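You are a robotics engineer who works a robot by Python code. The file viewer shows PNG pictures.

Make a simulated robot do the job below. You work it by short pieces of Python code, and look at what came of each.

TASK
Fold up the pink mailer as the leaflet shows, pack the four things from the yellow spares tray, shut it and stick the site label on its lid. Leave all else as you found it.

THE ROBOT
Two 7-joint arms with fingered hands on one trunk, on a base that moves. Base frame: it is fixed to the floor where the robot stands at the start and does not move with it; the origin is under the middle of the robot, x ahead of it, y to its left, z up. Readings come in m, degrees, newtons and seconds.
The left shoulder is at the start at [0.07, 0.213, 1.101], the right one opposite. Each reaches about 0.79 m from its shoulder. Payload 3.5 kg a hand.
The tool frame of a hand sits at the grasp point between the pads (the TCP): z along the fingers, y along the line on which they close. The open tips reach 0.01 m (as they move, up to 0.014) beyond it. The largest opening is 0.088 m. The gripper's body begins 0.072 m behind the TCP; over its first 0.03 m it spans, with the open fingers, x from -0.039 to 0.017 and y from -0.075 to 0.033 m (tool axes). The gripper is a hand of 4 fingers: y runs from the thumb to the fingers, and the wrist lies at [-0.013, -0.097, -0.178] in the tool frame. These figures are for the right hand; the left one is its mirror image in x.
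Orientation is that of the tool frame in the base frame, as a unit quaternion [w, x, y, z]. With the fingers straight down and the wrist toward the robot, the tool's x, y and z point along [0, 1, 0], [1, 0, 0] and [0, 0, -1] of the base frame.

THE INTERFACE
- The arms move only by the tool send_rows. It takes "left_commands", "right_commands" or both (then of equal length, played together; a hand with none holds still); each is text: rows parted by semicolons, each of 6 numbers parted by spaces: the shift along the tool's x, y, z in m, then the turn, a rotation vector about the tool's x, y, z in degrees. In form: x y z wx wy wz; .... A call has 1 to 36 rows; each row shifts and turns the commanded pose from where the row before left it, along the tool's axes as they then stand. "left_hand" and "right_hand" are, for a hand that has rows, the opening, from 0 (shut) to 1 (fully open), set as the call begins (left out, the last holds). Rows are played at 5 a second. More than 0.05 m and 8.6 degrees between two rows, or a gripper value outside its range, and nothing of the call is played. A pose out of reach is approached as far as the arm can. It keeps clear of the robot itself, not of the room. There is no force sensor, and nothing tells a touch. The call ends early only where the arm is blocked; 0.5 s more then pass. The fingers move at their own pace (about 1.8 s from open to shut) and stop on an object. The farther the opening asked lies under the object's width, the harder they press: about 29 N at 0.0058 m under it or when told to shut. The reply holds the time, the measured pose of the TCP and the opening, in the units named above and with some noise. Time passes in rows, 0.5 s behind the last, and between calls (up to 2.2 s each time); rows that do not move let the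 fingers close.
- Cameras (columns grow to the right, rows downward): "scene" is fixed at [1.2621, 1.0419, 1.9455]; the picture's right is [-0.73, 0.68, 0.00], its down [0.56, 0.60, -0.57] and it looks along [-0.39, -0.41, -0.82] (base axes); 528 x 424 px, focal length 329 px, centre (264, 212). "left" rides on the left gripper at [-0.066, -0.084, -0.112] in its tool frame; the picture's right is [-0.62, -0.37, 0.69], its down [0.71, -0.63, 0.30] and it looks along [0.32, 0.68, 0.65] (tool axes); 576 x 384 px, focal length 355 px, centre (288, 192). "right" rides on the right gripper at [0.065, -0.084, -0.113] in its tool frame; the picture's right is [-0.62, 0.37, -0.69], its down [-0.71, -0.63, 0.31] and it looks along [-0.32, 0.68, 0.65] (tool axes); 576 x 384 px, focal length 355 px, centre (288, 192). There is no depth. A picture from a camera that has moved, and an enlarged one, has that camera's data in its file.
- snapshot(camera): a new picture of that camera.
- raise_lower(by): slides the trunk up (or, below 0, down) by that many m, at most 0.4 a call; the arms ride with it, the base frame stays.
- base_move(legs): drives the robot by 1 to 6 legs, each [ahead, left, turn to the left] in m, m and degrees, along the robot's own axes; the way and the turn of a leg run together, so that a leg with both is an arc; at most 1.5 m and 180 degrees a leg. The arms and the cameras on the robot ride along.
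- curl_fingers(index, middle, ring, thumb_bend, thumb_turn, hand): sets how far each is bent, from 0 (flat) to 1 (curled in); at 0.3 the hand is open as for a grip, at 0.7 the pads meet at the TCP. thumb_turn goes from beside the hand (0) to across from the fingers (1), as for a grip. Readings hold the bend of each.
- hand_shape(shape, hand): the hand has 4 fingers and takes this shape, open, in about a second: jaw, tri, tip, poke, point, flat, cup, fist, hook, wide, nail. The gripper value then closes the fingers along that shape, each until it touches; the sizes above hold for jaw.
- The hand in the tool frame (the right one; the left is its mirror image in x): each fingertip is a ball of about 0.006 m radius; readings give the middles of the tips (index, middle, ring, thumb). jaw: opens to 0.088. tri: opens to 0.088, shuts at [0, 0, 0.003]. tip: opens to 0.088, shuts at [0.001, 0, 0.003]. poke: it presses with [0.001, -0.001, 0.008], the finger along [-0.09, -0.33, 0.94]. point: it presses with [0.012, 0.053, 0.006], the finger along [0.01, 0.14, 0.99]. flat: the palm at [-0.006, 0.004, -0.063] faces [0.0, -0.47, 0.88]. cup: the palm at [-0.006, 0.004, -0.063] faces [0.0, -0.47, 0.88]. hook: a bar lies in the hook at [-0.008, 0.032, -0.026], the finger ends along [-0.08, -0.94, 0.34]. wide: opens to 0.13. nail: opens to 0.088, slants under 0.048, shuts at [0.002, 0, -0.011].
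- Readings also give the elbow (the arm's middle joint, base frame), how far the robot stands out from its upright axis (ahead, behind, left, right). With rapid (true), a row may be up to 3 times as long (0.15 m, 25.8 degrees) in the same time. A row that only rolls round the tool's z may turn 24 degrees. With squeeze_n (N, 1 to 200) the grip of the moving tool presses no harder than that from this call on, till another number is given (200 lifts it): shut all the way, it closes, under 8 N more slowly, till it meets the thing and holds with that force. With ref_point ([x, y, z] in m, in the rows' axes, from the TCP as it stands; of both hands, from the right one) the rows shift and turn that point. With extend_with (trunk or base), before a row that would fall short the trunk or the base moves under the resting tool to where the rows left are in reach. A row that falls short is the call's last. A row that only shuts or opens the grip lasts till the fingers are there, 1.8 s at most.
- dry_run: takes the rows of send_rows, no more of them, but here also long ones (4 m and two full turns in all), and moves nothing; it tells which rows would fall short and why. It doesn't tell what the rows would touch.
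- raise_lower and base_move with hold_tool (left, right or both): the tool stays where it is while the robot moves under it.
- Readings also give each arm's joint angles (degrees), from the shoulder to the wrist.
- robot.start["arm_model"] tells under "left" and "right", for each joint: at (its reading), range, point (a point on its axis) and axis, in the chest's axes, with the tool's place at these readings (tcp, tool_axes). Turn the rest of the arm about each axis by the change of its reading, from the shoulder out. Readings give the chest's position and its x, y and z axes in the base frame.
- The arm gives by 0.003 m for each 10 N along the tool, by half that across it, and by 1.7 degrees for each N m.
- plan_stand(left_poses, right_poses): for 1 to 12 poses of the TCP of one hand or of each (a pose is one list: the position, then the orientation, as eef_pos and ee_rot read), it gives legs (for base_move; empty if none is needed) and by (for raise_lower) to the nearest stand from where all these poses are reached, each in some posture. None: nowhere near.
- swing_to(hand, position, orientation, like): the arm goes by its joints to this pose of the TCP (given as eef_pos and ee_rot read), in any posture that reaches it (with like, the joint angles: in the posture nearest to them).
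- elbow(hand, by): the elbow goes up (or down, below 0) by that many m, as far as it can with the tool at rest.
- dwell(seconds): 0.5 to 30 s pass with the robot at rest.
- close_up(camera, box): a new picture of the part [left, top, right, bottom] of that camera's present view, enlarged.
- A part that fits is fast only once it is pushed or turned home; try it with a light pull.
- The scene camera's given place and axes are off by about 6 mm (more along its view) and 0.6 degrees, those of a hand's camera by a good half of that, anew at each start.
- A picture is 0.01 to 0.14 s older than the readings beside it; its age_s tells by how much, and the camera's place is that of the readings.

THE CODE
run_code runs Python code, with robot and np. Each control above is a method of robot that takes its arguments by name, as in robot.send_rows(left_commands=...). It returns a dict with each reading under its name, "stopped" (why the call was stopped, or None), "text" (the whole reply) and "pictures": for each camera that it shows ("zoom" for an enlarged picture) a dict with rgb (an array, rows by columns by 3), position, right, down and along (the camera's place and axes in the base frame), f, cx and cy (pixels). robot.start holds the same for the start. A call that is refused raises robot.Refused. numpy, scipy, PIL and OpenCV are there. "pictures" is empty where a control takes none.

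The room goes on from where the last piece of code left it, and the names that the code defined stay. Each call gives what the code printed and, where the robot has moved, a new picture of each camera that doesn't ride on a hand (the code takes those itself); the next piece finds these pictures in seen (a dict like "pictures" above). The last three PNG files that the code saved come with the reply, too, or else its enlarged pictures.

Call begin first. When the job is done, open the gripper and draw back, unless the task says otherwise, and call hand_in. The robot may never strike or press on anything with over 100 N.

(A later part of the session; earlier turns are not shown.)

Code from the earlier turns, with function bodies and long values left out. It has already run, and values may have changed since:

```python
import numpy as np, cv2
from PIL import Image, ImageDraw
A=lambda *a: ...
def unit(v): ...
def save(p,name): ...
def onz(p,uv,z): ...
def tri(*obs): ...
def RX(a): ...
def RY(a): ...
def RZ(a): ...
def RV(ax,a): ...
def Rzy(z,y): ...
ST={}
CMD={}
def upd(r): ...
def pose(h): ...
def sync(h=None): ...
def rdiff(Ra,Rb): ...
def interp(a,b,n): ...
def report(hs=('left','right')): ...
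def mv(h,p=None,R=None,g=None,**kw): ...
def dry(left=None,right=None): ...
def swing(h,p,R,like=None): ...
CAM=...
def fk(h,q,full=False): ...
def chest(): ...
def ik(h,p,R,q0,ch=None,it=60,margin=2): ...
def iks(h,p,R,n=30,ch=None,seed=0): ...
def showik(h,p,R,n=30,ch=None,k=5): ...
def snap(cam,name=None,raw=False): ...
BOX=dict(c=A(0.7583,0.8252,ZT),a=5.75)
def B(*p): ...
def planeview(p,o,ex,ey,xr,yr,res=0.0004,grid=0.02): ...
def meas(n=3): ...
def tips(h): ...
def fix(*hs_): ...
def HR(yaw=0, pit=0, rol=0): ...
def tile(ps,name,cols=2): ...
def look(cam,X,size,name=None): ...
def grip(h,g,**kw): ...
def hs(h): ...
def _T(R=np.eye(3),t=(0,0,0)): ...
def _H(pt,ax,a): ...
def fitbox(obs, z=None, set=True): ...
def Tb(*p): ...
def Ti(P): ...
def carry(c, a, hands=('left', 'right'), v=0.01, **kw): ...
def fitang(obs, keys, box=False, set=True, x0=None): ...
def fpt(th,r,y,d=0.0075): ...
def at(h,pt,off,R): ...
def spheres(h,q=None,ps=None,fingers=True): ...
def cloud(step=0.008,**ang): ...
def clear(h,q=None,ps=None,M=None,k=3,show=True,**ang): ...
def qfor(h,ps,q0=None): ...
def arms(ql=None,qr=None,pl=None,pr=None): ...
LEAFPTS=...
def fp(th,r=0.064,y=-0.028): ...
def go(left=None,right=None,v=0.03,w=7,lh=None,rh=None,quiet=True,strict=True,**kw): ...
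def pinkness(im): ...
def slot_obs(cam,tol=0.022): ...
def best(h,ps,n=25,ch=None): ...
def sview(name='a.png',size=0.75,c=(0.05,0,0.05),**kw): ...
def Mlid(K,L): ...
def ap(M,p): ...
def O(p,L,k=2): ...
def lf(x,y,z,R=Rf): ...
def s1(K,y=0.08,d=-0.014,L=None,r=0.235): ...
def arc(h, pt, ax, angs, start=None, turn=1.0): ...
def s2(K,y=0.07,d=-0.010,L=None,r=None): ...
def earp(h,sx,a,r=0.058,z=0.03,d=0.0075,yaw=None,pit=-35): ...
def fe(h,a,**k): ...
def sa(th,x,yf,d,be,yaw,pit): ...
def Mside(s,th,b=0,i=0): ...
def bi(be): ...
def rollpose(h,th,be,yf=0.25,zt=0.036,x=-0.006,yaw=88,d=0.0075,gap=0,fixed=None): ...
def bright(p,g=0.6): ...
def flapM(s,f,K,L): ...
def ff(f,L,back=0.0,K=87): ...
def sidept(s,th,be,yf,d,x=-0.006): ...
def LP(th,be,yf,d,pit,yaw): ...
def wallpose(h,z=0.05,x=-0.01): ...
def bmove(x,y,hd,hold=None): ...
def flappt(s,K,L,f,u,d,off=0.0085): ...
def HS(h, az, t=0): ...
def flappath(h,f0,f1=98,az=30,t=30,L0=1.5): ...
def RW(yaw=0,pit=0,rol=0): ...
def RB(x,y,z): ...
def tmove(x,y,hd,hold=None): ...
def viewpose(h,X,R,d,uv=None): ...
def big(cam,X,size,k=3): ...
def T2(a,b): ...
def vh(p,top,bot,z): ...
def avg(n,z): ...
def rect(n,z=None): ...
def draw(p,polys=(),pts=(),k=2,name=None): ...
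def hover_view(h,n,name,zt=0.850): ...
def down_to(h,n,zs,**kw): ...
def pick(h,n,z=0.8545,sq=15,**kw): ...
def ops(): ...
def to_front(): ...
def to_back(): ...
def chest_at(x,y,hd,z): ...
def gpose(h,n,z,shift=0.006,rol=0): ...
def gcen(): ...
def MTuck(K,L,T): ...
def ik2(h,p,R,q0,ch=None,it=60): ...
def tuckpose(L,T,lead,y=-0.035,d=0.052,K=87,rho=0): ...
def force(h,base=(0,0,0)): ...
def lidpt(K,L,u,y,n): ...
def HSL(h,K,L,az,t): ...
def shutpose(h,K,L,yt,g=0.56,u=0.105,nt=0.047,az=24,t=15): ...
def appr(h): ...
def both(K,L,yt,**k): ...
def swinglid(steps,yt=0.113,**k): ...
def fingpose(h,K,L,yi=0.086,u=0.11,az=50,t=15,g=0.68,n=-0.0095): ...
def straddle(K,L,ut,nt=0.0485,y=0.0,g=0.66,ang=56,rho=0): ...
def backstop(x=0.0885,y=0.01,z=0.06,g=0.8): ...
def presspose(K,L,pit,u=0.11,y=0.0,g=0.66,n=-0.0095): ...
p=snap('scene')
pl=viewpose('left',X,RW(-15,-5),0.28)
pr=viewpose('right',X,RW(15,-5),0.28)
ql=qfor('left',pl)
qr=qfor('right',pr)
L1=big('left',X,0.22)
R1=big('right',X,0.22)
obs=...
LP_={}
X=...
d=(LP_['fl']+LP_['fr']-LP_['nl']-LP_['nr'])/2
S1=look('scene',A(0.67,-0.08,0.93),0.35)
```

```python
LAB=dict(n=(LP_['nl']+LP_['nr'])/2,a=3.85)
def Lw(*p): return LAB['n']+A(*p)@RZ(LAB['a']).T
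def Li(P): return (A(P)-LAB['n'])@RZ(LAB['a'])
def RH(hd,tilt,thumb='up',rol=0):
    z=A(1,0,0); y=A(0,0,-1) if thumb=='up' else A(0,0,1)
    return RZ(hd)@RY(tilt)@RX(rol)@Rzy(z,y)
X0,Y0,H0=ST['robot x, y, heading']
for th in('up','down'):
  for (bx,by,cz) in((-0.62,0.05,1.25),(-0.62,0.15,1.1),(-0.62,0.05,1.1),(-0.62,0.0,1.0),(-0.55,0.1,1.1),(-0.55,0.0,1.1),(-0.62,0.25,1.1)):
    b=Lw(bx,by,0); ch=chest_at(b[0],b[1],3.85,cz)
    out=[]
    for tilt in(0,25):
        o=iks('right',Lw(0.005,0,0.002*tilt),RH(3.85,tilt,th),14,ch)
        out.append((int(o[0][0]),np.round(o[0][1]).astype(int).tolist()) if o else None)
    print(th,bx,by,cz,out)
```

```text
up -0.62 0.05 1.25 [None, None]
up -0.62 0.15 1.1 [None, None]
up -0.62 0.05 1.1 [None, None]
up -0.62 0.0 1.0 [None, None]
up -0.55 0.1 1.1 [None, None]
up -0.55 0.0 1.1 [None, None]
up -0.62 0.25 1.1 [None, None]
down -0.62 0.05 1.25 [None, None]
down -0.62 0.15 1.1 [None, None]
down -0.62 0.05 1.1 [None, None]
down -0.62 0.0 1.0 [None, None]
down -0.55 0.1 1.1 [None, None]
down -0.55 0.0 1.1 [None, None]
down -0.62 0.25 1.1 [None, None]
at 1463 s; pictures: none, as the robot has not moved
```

```python
print(chest_at(0,0,0,1.1), chest())
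def chw(x,y,hd,z): return (A(x,y,z)+RZ(hd)@A(0.006,-0.002,0),RZ(hd))
for th in('up','down'):
  for (bx,by,cz) in((-0.62,0.05,1.25),(-0.62,0.15,1.1),(-0.62,0.05,1.1),(-0.62,0.0,1.0),(-0.55,0.1,1.1),(-0.55,0.0,1.1),(-0.62,0.25,1.1),(-0.68,0.15,1.1)):
    b=Lw(bx,by,0); ch=chw(b[0],b[1],3.85,cz)
    out=[]
    for tilt in(0,25):
        o=iks('right',Lw(0.005,0,0.002*tilt),RH(3.85,tilt,th),14,ch)
        out.append((int(o[0][0]),np.round(o[0][1]).astype(int).tolist()) if o else None)
    print(th,bx,by,cz,out)
```

```text
(array([0.488, 1.111, 1.1  ]), array([[ 0.9979, -0.0645,  0.    ],
       [ 0.0645,  0.9979,  0.    ],
       [ 0.    ,  0.    ,  1.    ]])) (array([-0.0111, -0.1244,  1.248 ]), array([[ 0.9976, -0.0687,  0.0038],
       [ 0.0687,  0.9976,  0.0001],
       [-0.0038,  0.0001,  1.    ]]))
up -0.62 0.05 1.25 [(42, [52, 20, 99, 84, 5, 65, 86]), (15, [87, 9, 84, 71, 69, 26, 149])]
up -0.62 0.15 1.1 [(21, [84, 36, 94, 104, 63, 52, 142]), (15, [119, 22, 63, 89, 64, -2, 156])]
up -0.62 0.05 1.1 [(20, [42, 8, 126, 98, -42, 84, 12]), (7, [119, 5, 63, 78, 64, -6, 164])]
up -0.62 0.0 1.0 [(18, [56, 1, 129, 95, -22, 97, 29]), (13, [128, -8, 63, 59, 70, -23, 159])]
up -0.55 0.1 1.1 [(22, [43, 26, 115, 120, -43, 92, 25]), (7, [153, -15, 14, 110, 3, -13, -160])]
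up -0.55 0.0 1.1 [(19, [50, 13, 111, 109, -16, 96, 54]), (8, [143, -14, 37, 97, 29, -19, -160])]
up -0.62 0.25 1.1 [(35, [103, 51, 65, 109, 39, 39, 135]), (23, [128, 33, 48, 93, 53, -7, 148])]
up -0.68 0.15 1.1 [(33, [82, 32, 95, 88, 51, 47, 126]), (24, [116, 14, 59, 67, 60, -10, 146])]
down -0.62 0.05 1.25 [(7, [52, -15, 5, 22, 9, 97, -7]), (18, [33, 11, 105, 72, -66, 14, -151])]
down -0.62 0.15 1.1 [(14, [32, 22, 114, 76, -69, -10, -145]), (24, [121, 5, 14, 111, 2, 91, -13])]
down -0.62 0.05 1.1 [(13, [34, 6, 112, 66, -71, -12, -152]), (22, [112, 7, 34, 104, -3, 92, -38])]
down -0.62 0.0 1.0 [(8, [47, 5, 102, 77, -75, 7, -162]), (27, [110, 13, 51, 103, -35, 88, -87])]
down -0.55 0.1 1.1 [(10, [22, 20, 114, 92, -71, -13, -161]), (10, [119, 7, 24, 123, -5, 105, -29])]
down -0.55 0.0 1.1 [(7, [27, 3, 107, 78, -76, -13, -165]), (8, [108, 3, 42, 113, -7, 106, -49])]
down -0.62 0.25 1.1 [(11, [34, 36, 110, 75, -73, -7, -130]), (34, [42, 55, 113, 109, -48, 30, -136])]
down -0.68 0.15 1.1 [(12, [43, 14, 107, 50, -72, -7, -129]), (29, [61, 35, 92, 91, -55, 39, -134])]
at 1463 s; pictures: none, as the robot has not moved
```

```python
go(left=[(RB(0.50,0.22,1.2),RW(-20,0))],right=[(RB(0.52,-0.2,1.2),RW(20,0))])
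b=Lw(-0.66,0.22,0); bmove(b[0],b[1],3.85)
upd(robot.raise_lower(by=-0.08)); meas(2); sync()
Rp=RH(LAB['a'],0)
for pos in(Lw(-0.10,0,0.16),Lw(-0.06,0,0.0),Lw(0.005,0,0)):
    o=showik('right',pos,Rp,20,k=4)
```

```text
base [-0.087, 0.0948, 4.5] None
right 9 solutions
  m12 [115, 51, 77, 125, 70, 35, 160] elbow [ 0.21 -0.31  1.25]
  m11 [119, 50, 72, 125, 67, 34, 161] elbow [ 0.2  -0.31  1.26]
  m10 [126, 48, 62, 126, 61, 32, 162] elbow [ 0.2  -0.3   1.28]
  m3 [99, 52, 97, 124, 81, 38, 158] elbow [ 0.22 -0.31  1.2 ]
right 13 solutions
  m35 [61, 52, 105, 109, 35, 54, 110] elbow [ 0.2  -0.32  1.08]
  m35 [68, 53, 96, 109, 34, 53, 115] elbow [ 0.2  -0.32  1.09]
  m35 [75, 52, 87, 109, 33, 52, 119] elbow [ 0.21 -0.31  1.11]
  m34 [94, 48, 62, 110, 29, 49, 132] elbow [ 0.23 -0.3   1.17]
right 15 solutions
  m52 [71, 45, 95, 92, 31, 45, 110] elbow [ 0.23 -0.28  1.1 ]
  m52 [78, 44, 86, 92, 30, 43, 115] elbow [ 0.24 -0.28  1.12]
  m42 [94, 40, 61, 93, 26, 38, 130] elbow [ 0.25 -0.26  1.17]
  m39 [63, 44, 108, 92, 32, 47, 102] elbow [ 0.22 -0.28  1.07]
at 1472 s; pictures: scene
```

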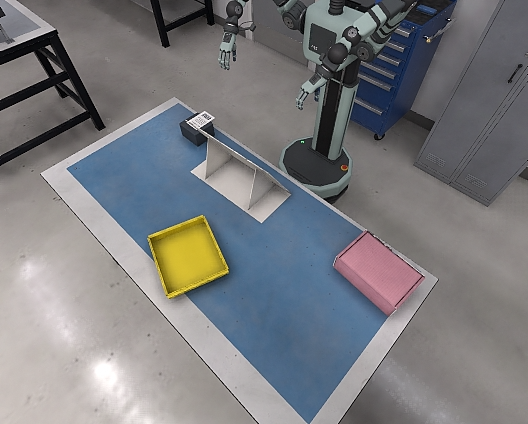

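```python
tgt=(Lw(-0.10,0,0.10),Rp)
q1,e=ik('right',tgt[0],tgt[1],[80,52,88,112,38,50,122],it=200); print(np.round(q1),e)
q0=A(ST['right_joint angles']); c,C=chest()
for t in np.linspace(0,1,9):
    q=q0+(q1-q0)*t; tp,tR=fk('right',q); print(np.round(C@tp+c,3),end=' '); clear('right',q,k=2); 
    if t in(0.25,0.5,0.75): arms(None,q)
```

```text
[ 88.  54.  96. 124.  71.  47. 150.] 8.070074295753102e-05
[ 0.445 -0.072  1.121] right [('palm', 'LEAFLET', 359), ('thenar', 'LEAFLET', 398)]
[ 0.449 -0.038  1.091] right [('palm', 'LEAFLET', 331), ('thenar', 'LEAFLET', 367)]
[ 0.454 -0.011  1.068] right [('palm', 'LEAFLET', 311), ('thenar', 'LEAFLET', 344)]
arms 267 ('cam', 'cam')
[0.462 0.006 1.052] right [('palm', 'LEAFLET', 301), ('thenar', 'LEAFLET', 327)]
[0.471 0.011 1.042] right [('palm', 'LEAFLET', 298), ('thenar', 'LEAFLET', 315)]
arms 301 ('cam', 'cam')
[0.481 0.003 1.035] right [('palm', 'LEAFLET', 300), ('thenar', 'LEAFLET', 309)]
[ 0.488 -0.018  1.029] right [('palm', 'LEAFLET', 304), ('thenar', 'LEAFLET', 310)]
arms 305 ('upper', 'upper')
[ 0.491 -0.049  1.024] right [('palm', 'LEAFLET', 304), ('thenar', 'LEAFLET', 317)]
[ 0.489 -0.087  1.019] right [('palm', 'LEAFLET', 306), ('thenar', 'LEAFLET', 332)]
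at 1472 s; pictures: none, as the robot has not moved
```

```python
tgt=(Lw(-0.08,0,0.07),Rp)
q1,e=ik('right',tgt[0],tgt[1],[80,52,88,112,38,50,122],it=200); print(np.round(q1),e)
swing('right',tgt[0],tgt[1],like=q1); fix('right')
grip('right',0.0,squeeze_n=10); meas(2); hs('right'); report(['right'])
r=snap('right','a.png'); z=look('scene',pose('right')[0],0.4,'b.png')
```

```text
[ 84.  53.  93. 118.  59.  50. 139.] 0.0002656731706305396
right pos [ 0.5093 -0.0866  0.9879] err mm [ 0.8 -0.9 -0.6] rot [-0.3  0.   0.1] open 0.06 J [87, 54, 90, 118, 57, 49, 140]
right jaw 0.0 [0.7, 0.71, 0.71, 0.7, 1.0] [[5.0, 1.9, 2.7], [-9.2, 0.9, 3.2], [-22.9, 2.1, 0.2], [-0.7, -3.7, 2.0]]
right pos [ 0.5066 -0.0855  0.9884] err mm [-1.9  0.2 -0.1] rot [ 0.1 -0.2  0. ] open 0.0 J [86, 54, 90, 119, 57, 50, 140]
at 1482 s; pictures: scene, a.png, b.png
```

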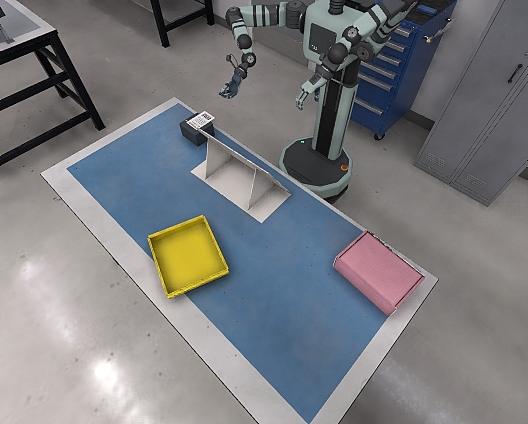

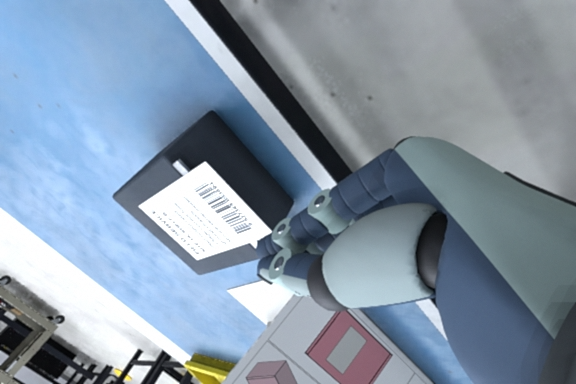

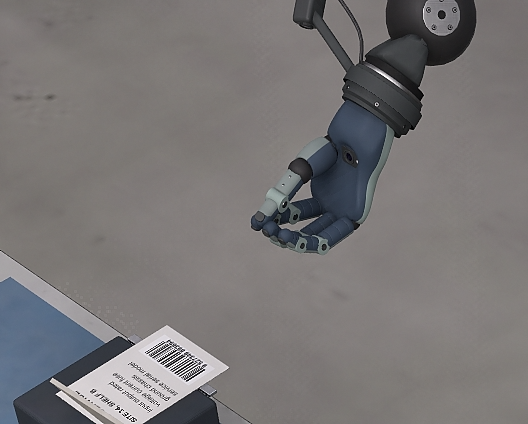

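```python
def campos_pose(h,Cp,X,roll,uv=None):
    c=CAM[h]; uv=uv or ((406,130) if h=='left' else (170,130))
    dt=unit(unit(c[3])+unit(c[1])*(uv[0]-288)/355+unit(c[2])*(uv[1]-192)/355); dw=unit(A(X)-A(Cp))
    ax=np.cross(dt,dw); R=RV(dw,roll)@RV(ax,np.degrees(np.arccos(np.clip(dt@dw,-1,1))))
    return (A(Cp)-R@c[0],R)
def search_view(h,Cp,X,step=20,n=6,ch=None,q0=None):
    out=[]
    for roll in range(0,360,step):
        ps=campos_pose(h,Cp,X,roll); q,e,m=ik2(h,ps[0],ps[1],ST[h+'_joint angles'] if q0 is None else q0,ch)
        if e<1e-3: out.append((roll,m,q,ps)); print(roll,round(m),np.round(q).astype(int).tolist(),np.round(ps[0],3),'z',np.round(ps[1][:,2],2),'clr',int(1000*clear(h,q,ps,show=False)),'turn',int(rdiff(ps[1],pose(h)[1])))
    return out
o=search_view('left',Lw(-0.10,0.27,0.03),Lw(-0.03,0,0.0))
```

```text
40 16 [72, 0, 86, 18, -1, -56, -106] [0.578 0.073 0.929] z [ 0.23 -0.67 -0.71] clr 94 turn 69
60 32 [78, 9, 71, 39, -20, -42, -106] [0.576 0.069 0.952] z [ 0.44 -0.6  -0.67] clr 115 turn 79
80 35 [85, 12, 56, 51, -33, -29, -114] [0.567 0.064 0.973] z [ 0.62 -0.56 -0.56] clr 142 turn 92
100 36 [92, 13, 46, 63, -39, -19, -131] [0.552 0.057 0.989] z [ 0.75 -0.53 -0.39] clr 178 turn 106
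120 25 [99, 10, 33, 71, -49, -8, -147] [0.532 0.049 0.998] z [ 0.83 -0.53 -0.18] clr 181 turn 122
140 10 [103, 1, 16, 75, -63, 6, -162] [0.51  0.042 1.   ] z [ 0.83 -0.55  0.03] clr 180 turn 138
200 50 [67, 27, 80, 86, -12, -16, 89] [0.457 0.029 0.961] z [ 0.46 -0.73  0.51] clr 180 turn 170
220 47 [66, 24, 75, 80, -18, -20, 70] [0.451 0.029 0.938] z [ 0.26 -0.8   0.54] clr 181 turn 153
240 44 [64, 21, 73, 71, -21, -25, 52] [0.452 0.032 0.915] z [ 0.05 -0.86  0.5 ] clr 182 turn 137
260 40 [62, 17, 73, 60, -22, -32, 34] [0.461 0.038 0.894] z [-0.13 -0.91  0.39] clr 156 turn 121
280 36 [60, 13, 76, 47, -20, -41, 15] [0.476 0.045 0.878] z [-0.27 -0.94  0.22] clr 128 turn 105
300 29 [59, 6, 87, 31, -7, -51, -14] [0.496 0.052 0.869] z [-0.34 -0.94  0.02] clr 104 turn 91
at 1482 s; pictures: none, as the robot has not moved
```

```python
ps=[x for x in o if x[0]==80][0][3]; ql=[x for x in o if x[0]==80][0][2]; arms(ql,None,ps,None)
dry(left=[ps]); go(left=[ps],lh=0.5); meas(2); report(['left'])
SV=big('left',Lw(-0.05,0,0.03),0.24)
def rect_side(p,y=0,xr=(-0.2,0.06),zr=(-0.11,0.07),res=0.00025,grid=0.01):
    return planeview(p,Lw(0,y,0),RZ(LAB['a'])@A(1,0,0),A(0,0,-1),xr,zr,res,grid)
Image.fromarray(rect_side(SV,zr=(-0.14,0.04))).save('a.png'); snap('left','b.png'); print(Li(tips('right'))*1000)
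```

```text
arms 151 ('palm', 'palm')
every row is in reach
left fingertips at the last pose, as now bent (base frame): [[0.557, 0.028, 0.989], [0.568, 0.031, 0.998], [0.576, 0.035, 1.01], [0.581, 0.097, 0.949]]
left pos [0.5698 0.0645 0.9723] err mm [ 2.6  0.3 -0.5] rot [-0.2 -0.1  0. ] open 0.0449 J [89, 5, 33, 43, -53, -19, -94]
[[-77.5916  -4.5354  68.6886]
 [-78.0315   9.6134  68.7274]
 [-80.4191  23.4075  68.4572]
 [-79.6212   1.9009  71.4988]]
at 1487 s; pictures: scene, a.png, b.png
```

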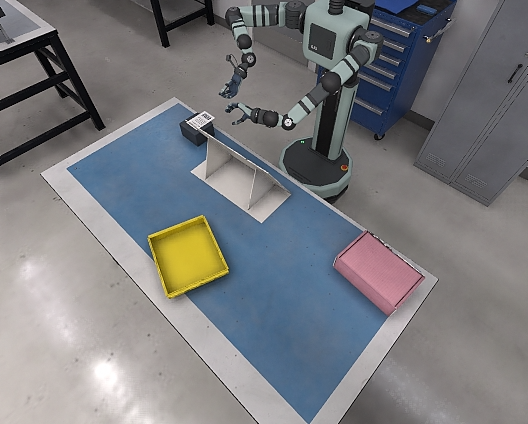

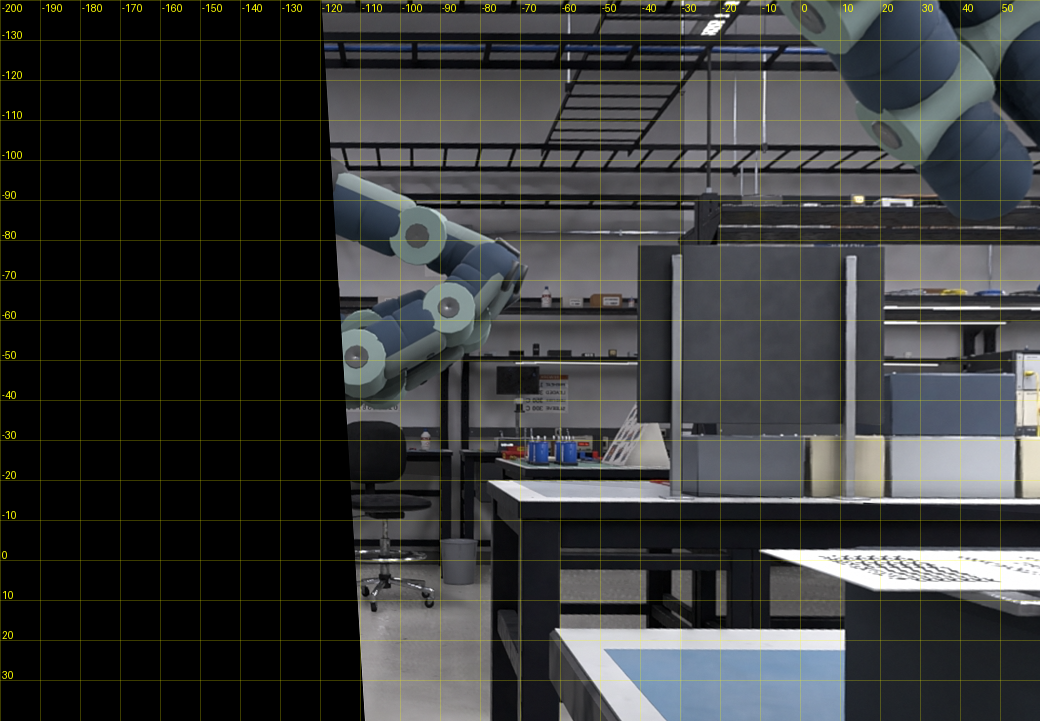

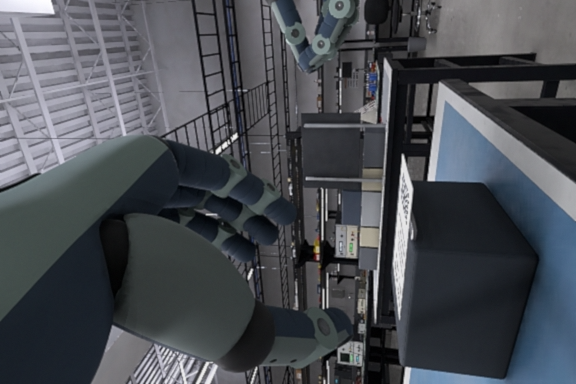

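```python
go(right=[(Lw(-0.05,0,0.0),Rp),(Lw(-0.025,0,-0.003),Rp)],rh=0.3,v=0.02); fix('right'); meas(2)
SV=big('left',Lw(-0.0,0,0.0),0.16)
Image.fromarray(rect_side(SV,xr=(-0.1,0.1),zr=(-0.06,0.06),res=0.0002)).save('a.png'); print(Li(tips('right'))*1000); report(['right'])
R2=big('right',Lw(0.02,0,0),0.16); save(R2,'b.png')
```

```text
[[-22.3662  -1.9028 -20.8634]
 [-22.3966  11.7996 -21.8299]
 [-25.5257  23.7906 -21.1055]
 [-23.236    1.7005  17.8442]]
right pos [ 0.563  -0.0802  0.9167] err mm [-0.4  1.7  1.2] rot [ 0.1 -0.1  0.1] open 0.0279 J [80, 48, 82, 101, 30, 47, 119]
at 1491 s; pictures: scene, a.png, b.png
```

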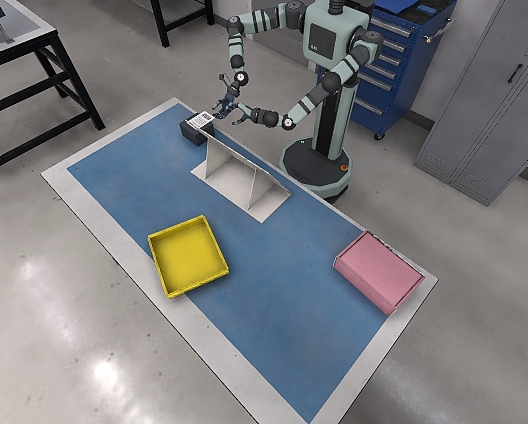

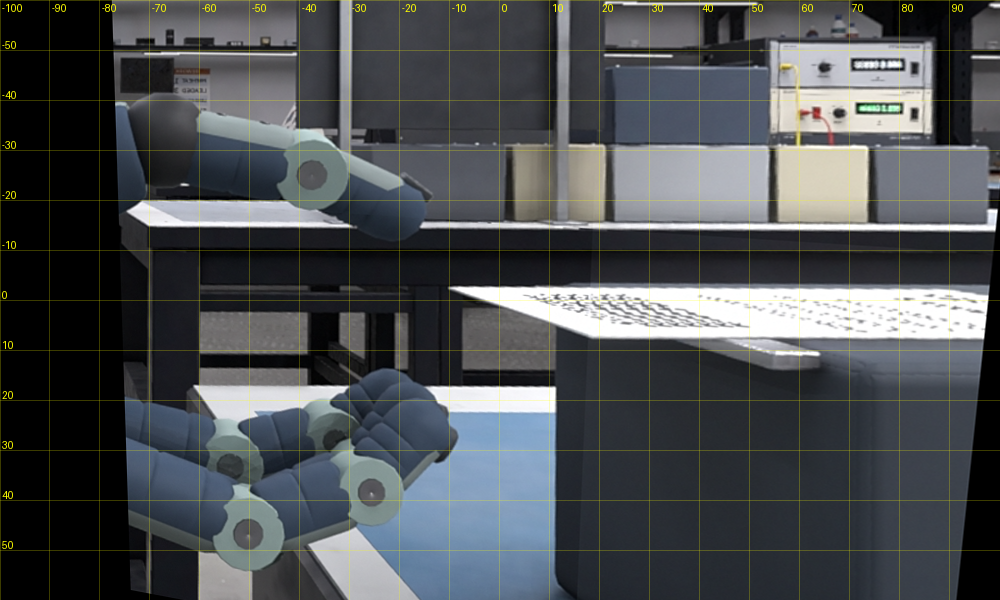

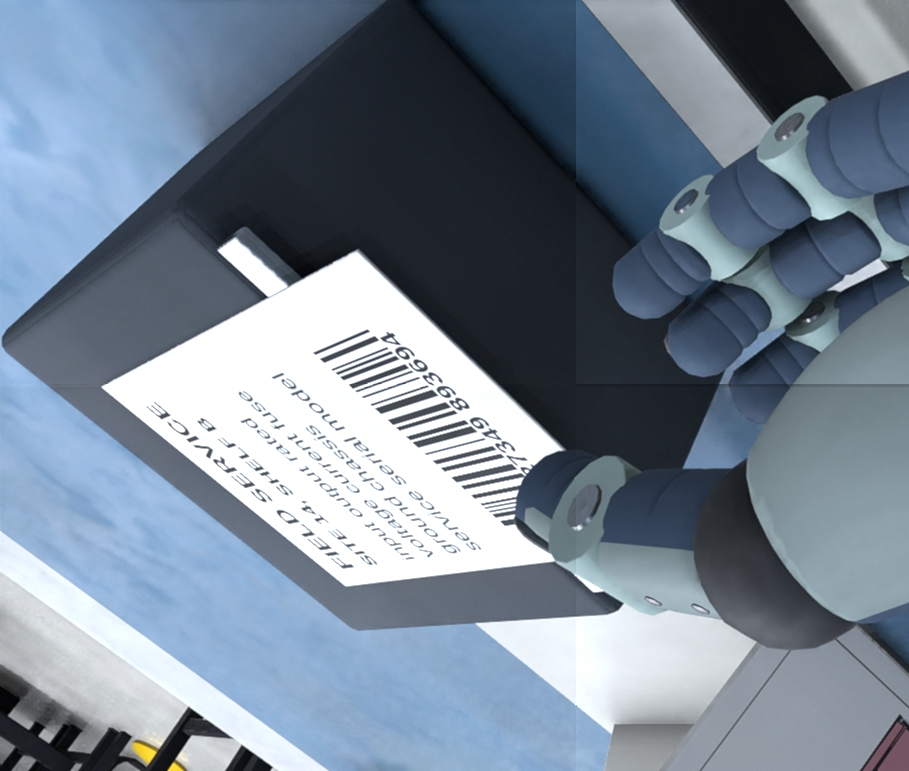

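```python
mv('right',Lw(0.0085,0,-0.0035),Rp,v=0.008); meas(2)
def sideshot(name='a.png',xr=(-0.07,0.13),zr=(-0.06,0.06),c=(0.02,0,0),size=0.18):
    SV=big('left',Lw(*c),size); Image.fromarray(rect_side(SV,xr=xr,zr=zr,res=(xr[1]-xr[0])/1000)).save(name); return SV
sideshot(); print(Li(tips('right'))*1000); report(['right'])
R2=big('right',Lw(0.03,0,0),0.16); save(R2,'b.png')
```

```text
[[ 12.0309  -3.1601 -22.9137]
 [ 12.0218  10.5427 -23.8735]
 [  8.9106  22.5381 -23.1449]
 [ 11.1467   0.4257  15.7952]]
right pos [ 0.5974 -0.0792  0.9146] err mm [ 0.6  0.5 -0.3] rot [ 0.2 -0.1  0. ] open 0.0279 J [80, 44, 83, 92, 30, 42, 117]
at 1493 s; pictures: scene, a.png, b.png
```

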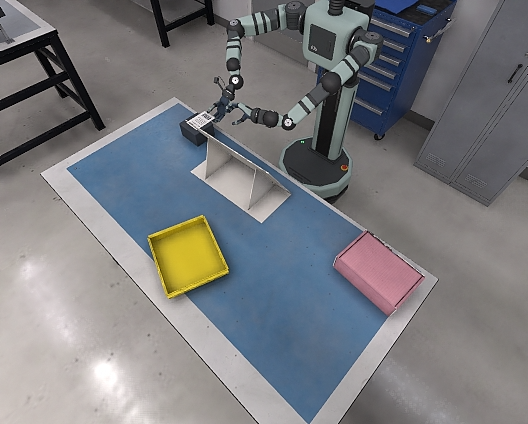

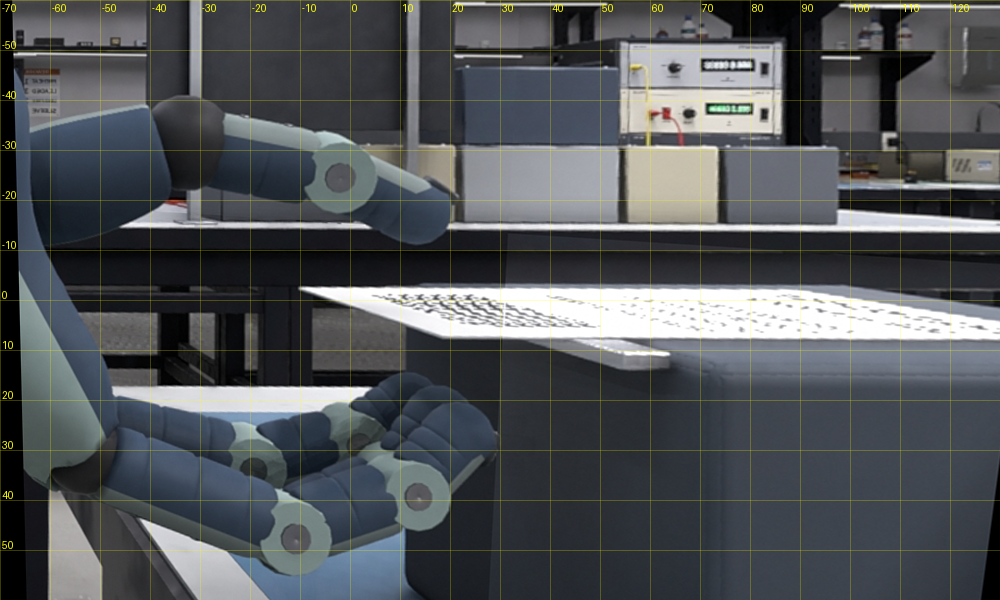

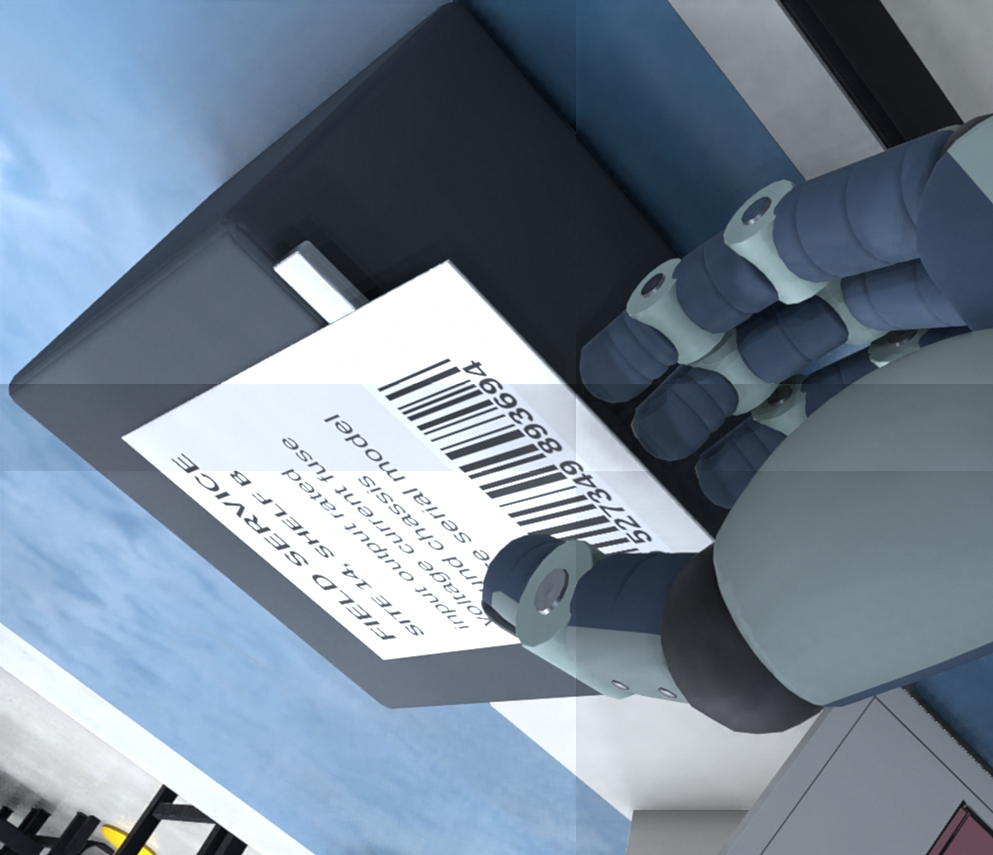

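```python
grip('right',0.07,squeeze_n=6); meas(2); hs('right')
sideshot(xr=(-0.04,0.08),zr=(-0.035,0.035),size=0.12); print(Li(tips('right'))*1000)
```

```text
right jaw 0.0069 [0.67, 0.66, 0.67, 0.67, 1.0] [[4.6, 9.0, 2.9], [-9.4, 10.1, 3.3], [-23.3, 10.0, -0.2], [0.0, -10.3, 2.4]]
[[ 12.008   -3.9958 -12.7664]
 [ 12.4269  10.0069 -13.8245]
 [  8.9431  23.9107 -13.6911]
 [ 11.4729   0.5483   6.5459]]
at 1496 s; pictures: scene, a.png
```

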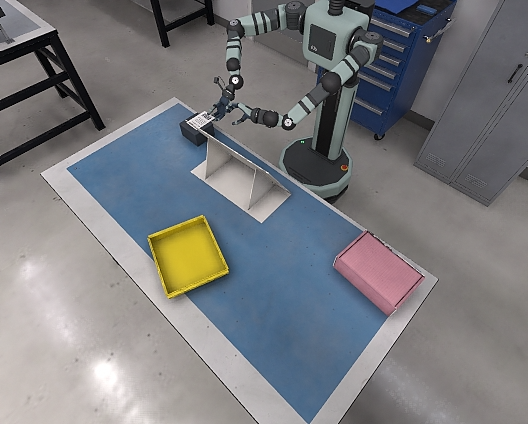

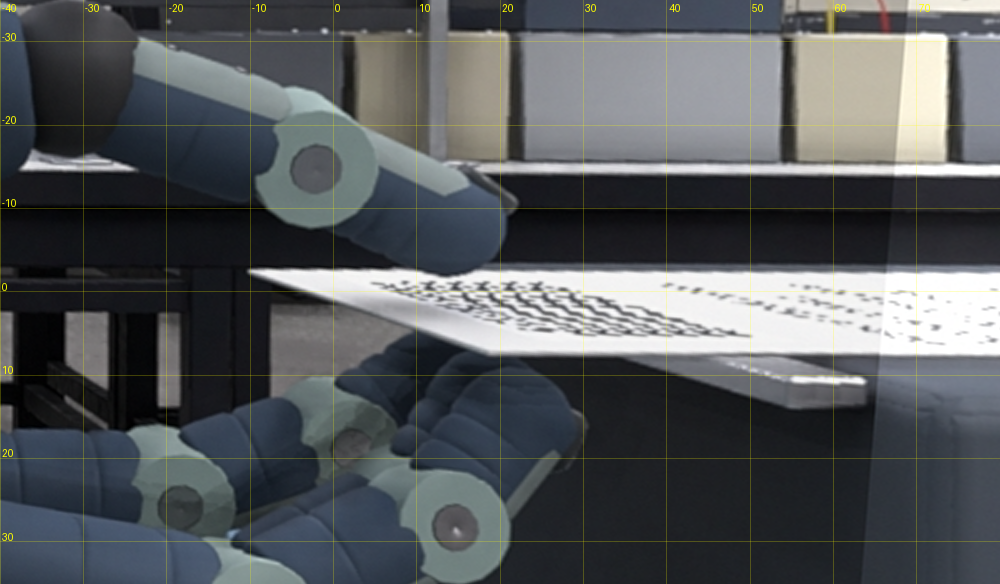

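```python
grip('right',0.0,squeeze_n=6); meas(3); hs('right')
sideshot(xr=(-0.04,0.14),zr=(-0.05,0.04),size=0.18); print(Li(tips('right'))*1000); report(['right'])
R2=big('right',Lw(0.03,0,0),0.16); save(R2,'b.png')
```

```text
right jaw 0.0 [0.7, 0.71, 0.71, 0.69, 1.0] [[5.1, 5.4, 2.3], [-8.9, 3.7, 3.8], [-24.3, 2.4, 0.1], [-0.5, -6.2, 2.0]]
[[11.4777 -4.5416 -9.065 ]
 [12.9575  9.4562 -7.3298]
 [ 9.2367 24.849  -6.0041]
 [11.1433  1.0319  2.5468]]
right pos [ 0.5975 -0.0791  0.9148] err mm [ 0.6  0.6 -0.2] rot [ 0.1 -0.1  0.1] open 0.0 J [80, 44, 83, 92, 30, 42, 117]
at 1499 s; pictures: scene, a.png, b.png
```

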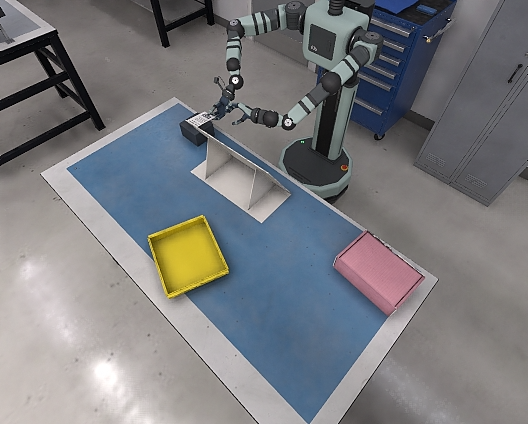

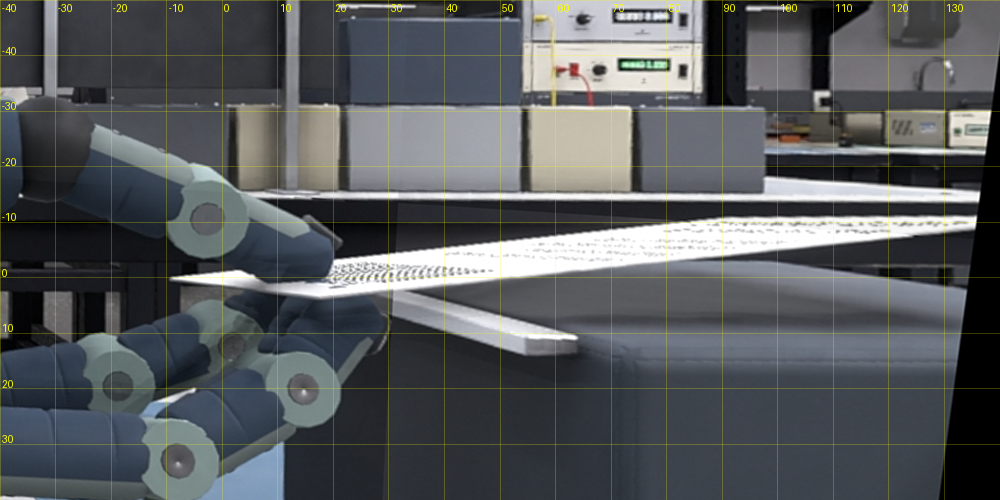

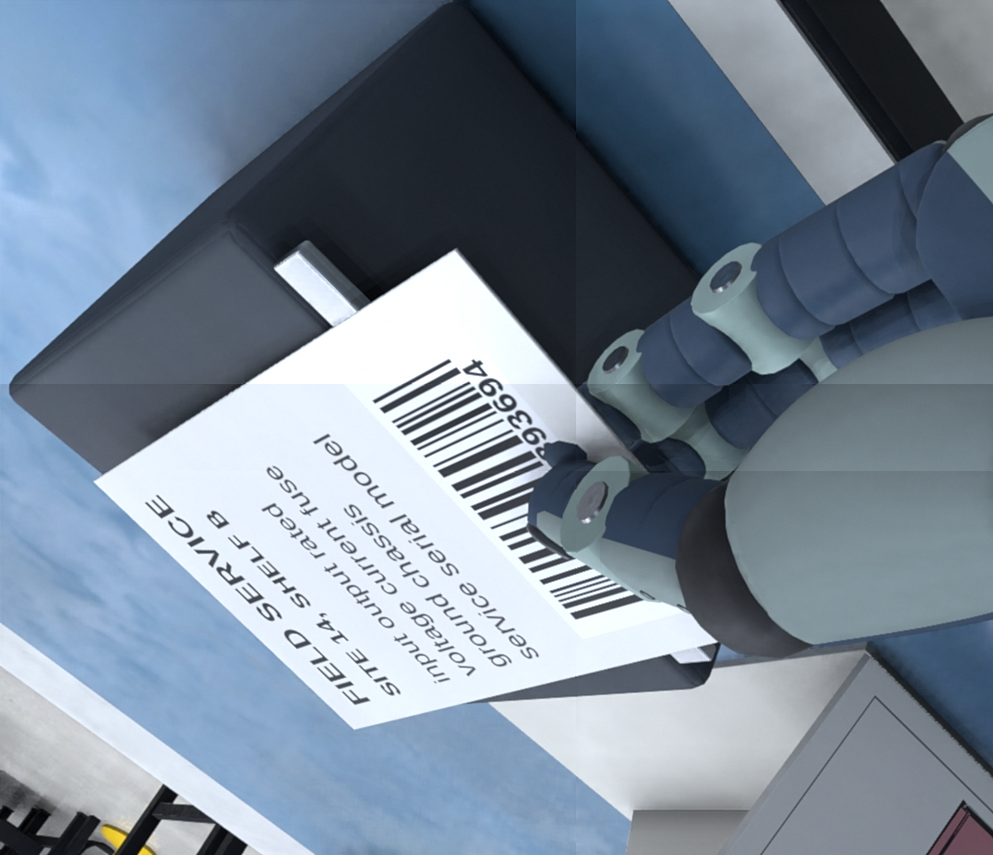

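```python
go(right=[(Lw(0.0085,0,0.008),Rp),(Lw(-0.01,0,0.02),Rp)],v=0.005); meas(3); hs('right')
SV=sideshot(xr=(-0.05,0.13),zr=(-0.07,0.02),size=0.2); report(['right'])
R2=big('right',Lw(0.03,0,0.025),0.18); save(R2,'b.png')
```

```text
right jaw 0.0 [0.7, 0.71, 0.71, 0.7, 1.0] [[5.1, 5.4, 2.3], [-8.9, 2.8, 1.6], [-23.4, 1.4, 0.0], [-0.5, -6.2, 2.0]]
right pos [ 0.579  -0.08    0.9387] err mm [0.6 0.9 0.2] rot [ 0.2 -0.1 -0. ] open 0.0 J [82, 47, 85, 99, 36, 45, 121]
at 1503 s; pictures: scene, a.png, b.png
```

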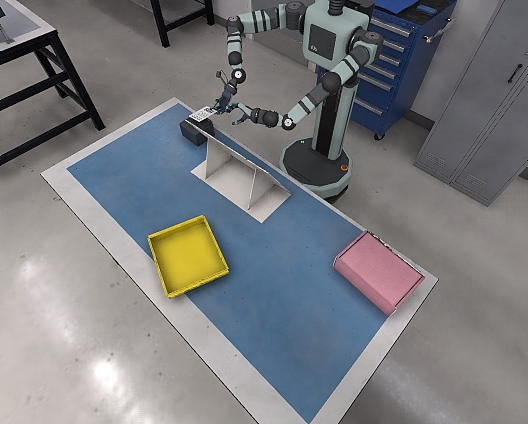

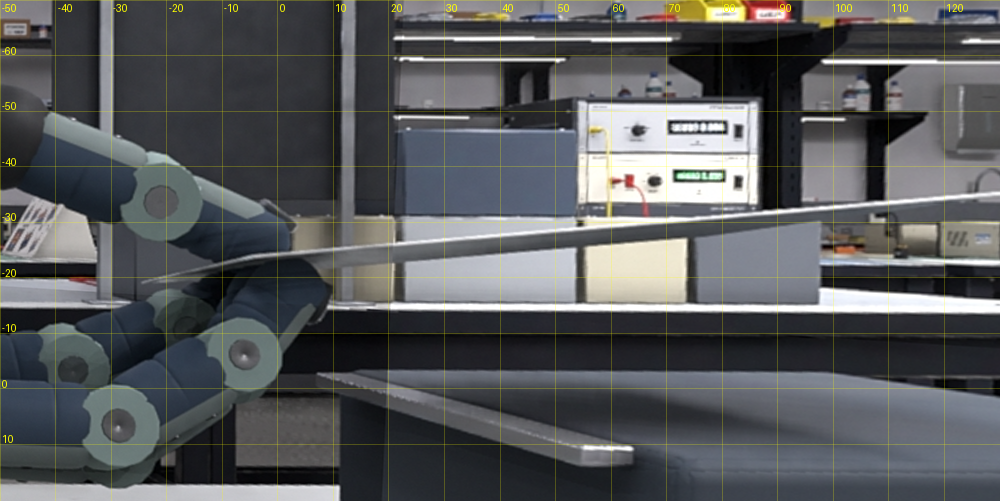

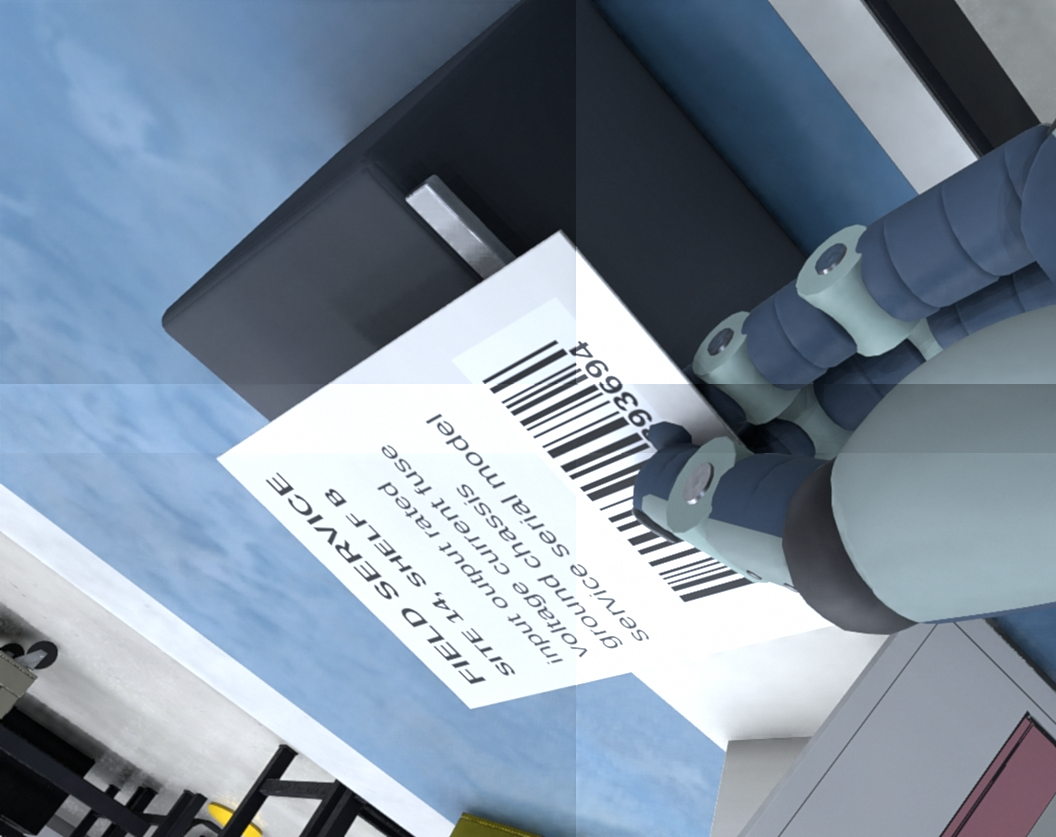

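```python
def labshot():
    p,R=pose('right'); return big('right',p+R@A(0,0,0.05),0.17)
a0=snap('right'); t0=ST['time_s']
mv('right',Lw(0.0,0,0.04),Rp,v=0.008)
X=Lw(0.05,0,0.045)
pl=viewpose('left',X,RW(-45,0),0.27); ql=qfor('left',pl); print(pl[0],np.round(ql)); clear('left',ql,pl); arms(ql,None,pl,None)
mid=(pose('left')[0]+A(-0.02,0.03,0.08),None)
for t in(0.25,0.5,0.75):
    ps=interp((mid[0],CMD['left'][1]),pl,4)[int(t*4)-1]; q=qfor('left',ps); clear('left',q,ps,k=1); arms(q,None,ps,None)
dry(left=[mid,pl])
```

```text
IK fails 0.0382
[0.6167 0.0178 1.0674] [101. -21.  19.   4.   1. -59. -23.]
left [('palm', 'LEAFLET', 155), ('thenar', 'LEAFLET', 190), ('flange', 'LEAFLET', 201)]
arms 127 ('cam', 'J6')
left [('thenar', 'LEAFLET', 210)]
arms 143 ('palm', 'J7')
left [('palm', 'LEAFLET', 199)]
arms 142 ('palm', 'J7')
left [('palm', 'LEAFLET', 176)]
arms 127 ('cam', 'J6')
left hand would fall short: row 2 (row 2: the arm is stretched; short by 0.017 m and 12.0 degrees; no clear posture reaches the last pose from here; it does with the base 0.1 m ahead and 0.0 to the left; with extend_with the robot looks for a place from which the rows are in reach)
left fingertips at the last pose, as now bent (base frame): [[0.636, -0.004, 1.064], [0.645, 0.007, 1.065], [0.654, 0.018, 1.068], [0.596, 0.037, 1.065]]
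at 1504 s; pictures: scene
```

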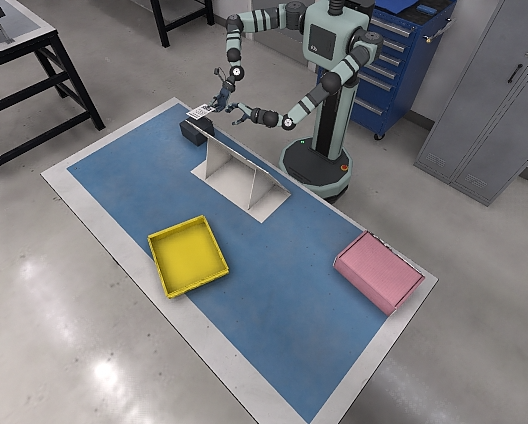

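```python
go(left=[mid,(RB(0.52,0.22,1.12),RW(-20,0))]); upd(robot.dwell(seconds=4))
a1=snap('right'); print(ST['time_s']-t0); hs('right')
tile([np.asarray(a0['rgb'])[100:380,60:380],np.asarray(a1['rgb'])[100:380,60:380]],'a.png')
Image.open('a.png').resize((1280,560),Image.LANCZOS).save('a.png')
```

```text
9.600000000000136
right jaw 0.0 [0.7, 0.71, 0.71, 0.7, 1.0] [[5.1, 5.4, 2.3], [-8.9, 2.7, 2.5], [-23.4, 1.4, 0.0], [-0.1, -4.8, 2.0]]
at 1512 s; pictures: scene, a.png
```

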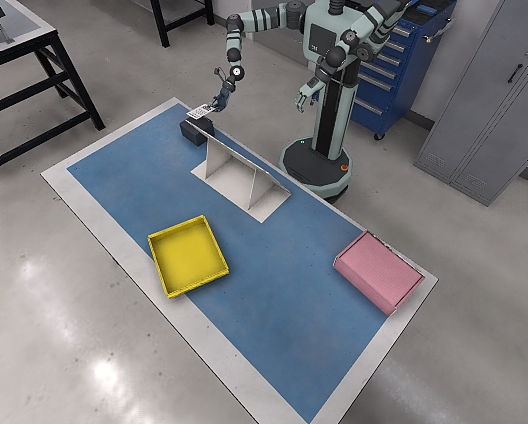

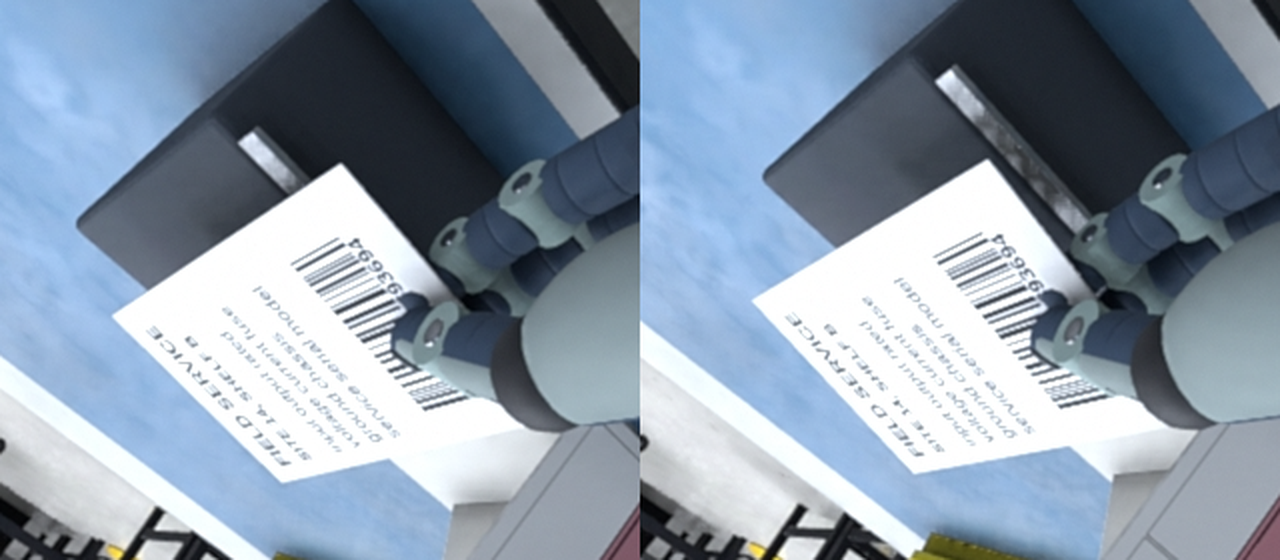

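```python
qr0=A(ST['right_joint angles']); ql0=A(ST['left_joint angles']); print(qr0,ql0)
res=[]
for bx in(-0.52,-0.56,-0.60):
  for by in(0.10,0.18,0.26,0.34):
    for hd in(0,-12,-25):
      for cz in(1.15,1.25):
        b=B(bx,by,0); 
        if Ti(b)[0]>-0.36: continue
        ch=chw(b[0],b[1],BOX['a']+hd,cz); ms=[]
        for (h,ps,q0) in(('right',(B(-0.047,-0.019,0.112),RH(BOX['a'],18)),qr0),('right',(B(-0.11,-0.019,0.10),RH(BOX['a'],18)),qr0),('left',(B(0.05,-0.019,0.085),HR(-60,-15)),ql0),('left',(B(0.03,0.06,0.16),HR(-60,-10)),ql0)):
            q,e,m=ik2(h,ps[0],ps[1],q0,ch); ms.append(round(m) if e<1e-3 else -1)
        res.append((min(ms),bx,by,hd,cz,ms))
res.sort(key=lambda x:-x[0])
for x in res[:14]: print(x)
```

```text
[ 83.9  45.5  86.3  96.8  39.6  42.7 122.4] [164.6  22.2   8.1 109.3   9.1 -21.4 -30.8]
(32, -0.56, 0.26, -25, 1.25, [36, 33, 32, 43])
(28, -0.6, 0.18, -25, 1.25, [31, 28, 41, 51])
(28, -0.6, 0.26, -25, 1.15, [32, 28, 32, 42])
(28, -0.6, 0.26, -25, 1.25, [37, 37, 28, 41])
(24, -0.56, 0.18, -25, 1.25, [28, 24, 43, 45])
(22, -0.56, 0.26, -25, 1.15, [30, 22, 34, 43])
(21, -0.6, 0.18, -12, 1.25, [28, 21, 22, 36])
(20, -0.56, 0.34, -25, 1.15, [36, 30, 20, 33])
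(18, -0.6, 0.1, -25, 1.25, [19, 18, 51, 46])
(15, -0.6, 0.18, -25, 1.15, [26, 15, 43, 39])
(14, -0.56, 0.34, -25, 1.25, [43, 37, 14, 32])
(13, -0.56, 0.26, -12, 1.15, [23, 13, 16, 29])
(12, -0.56, 0.1, -25, 1.25, [20, 12, 53, 38])
(11, -0.56, 0.18, -12, 1.25, [23, 11, 27, 39])
at 1512 s; pictures: none, as the robot has not moved
```

```python
upd(robot.raise_lower(by=0.11)); meas(2); sync()
print(ST['chest position'],pose('right')[0],pose('left')[0])
Rt=RH(ST['robot x, y, heading'][2]+8,8)
ps=(RB(0.63,-0.14,1.14),Rt); q,e,m=ik2('right',ps[0],ps[1],ST['right_joint angles']); print(np.round(q),e,m); arms(None,q,None,ps)
dry(right=[ps]); go(right=[ps],v=0.02,w=4); report(['right'])
print(Ti(pose('right')[0]),Ti(pose('left')[0]), Ti(LEAFPTS[np.argmax(LEAFPTS[:,2])]))
snap('right','a.png')
```

```text
[-0.0841, 0.0951, 1.2763] [ 0.5895 -0.0774  1.0682] [0.4155 0.3536 1.2275]
[109.  34.  73. 101.  56.  24. 146.] 2.511461468017734e-16 25.96831107238856
arms 287 ('cam', 'J6')
every row is in reach
right fingertips at the last pose, as now bent (base frame): [[0.555, 0.0, 1.136], [0.553, 0.014, 1.137], [0.547, 0.028, 1.138], [0.555, 0.005, 1.145]]
right pos [0.5517 0.0035 1.1395] err mm [-0.3 -1.1 -0.5] rot [-0.2  0.1 -0.2] open 0.0 J [94, 36, 94, 100, 69, 32, 139]
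[-0.0079 -1.1093  0.2975] [-0.1212 -0.7506  0.3855] [ 0.2295 -0.622   0.2673]
at 1517 s; pictures: scene, a.png
```

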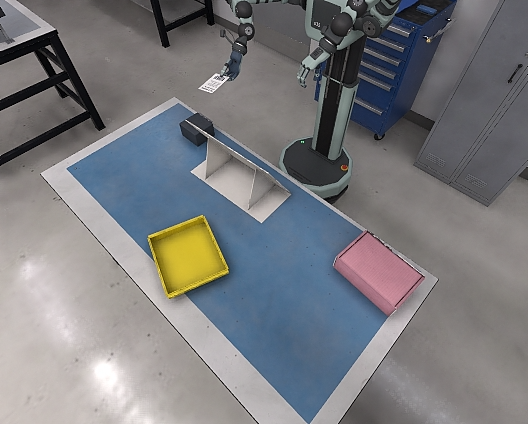

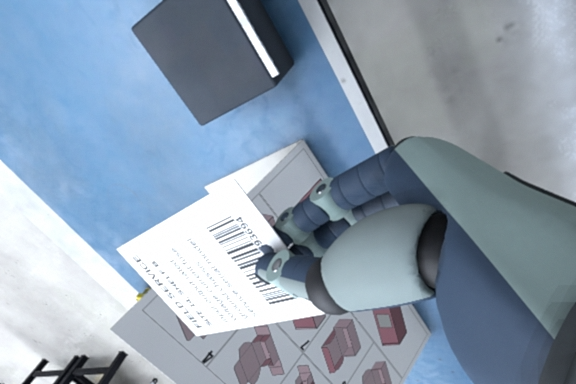

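```python
tmove(-0.61,-0.45,0); a=snap('right'); hs('right')
b=B(-0.58,0.24,0); print(Ti(b)); tmove(-0.59,-0.05,0); a2=snap('right'); tile([a,a2],'a.png'); hs('right')
```

```text
base [-0.0915, 0.6316, 3.5] None
right jaw 0.0 [0.7, 0.71, 0.71, 0.7, 1.0] [[4.8, 5.4, 4.2], [-8.7, 2.6, 2.3], [-23.1, 0.9, -0.1], [-0.1, -4.8, 2.0]]
[-0.4052  0.1152  0.    ]
base [-0.098, 1.018, 3.4] None
right jaw 0.0 [0.7, 0.71, 0.71, 0.71, 1.0] [[4.8, 5.4, 4.2], [-9.1, 4.7, 1.9], [-24.5, 2.4, 0.6], [-0.1, -4.8, 2.0]]
at 1526 s; pictures: scene, a.png
```

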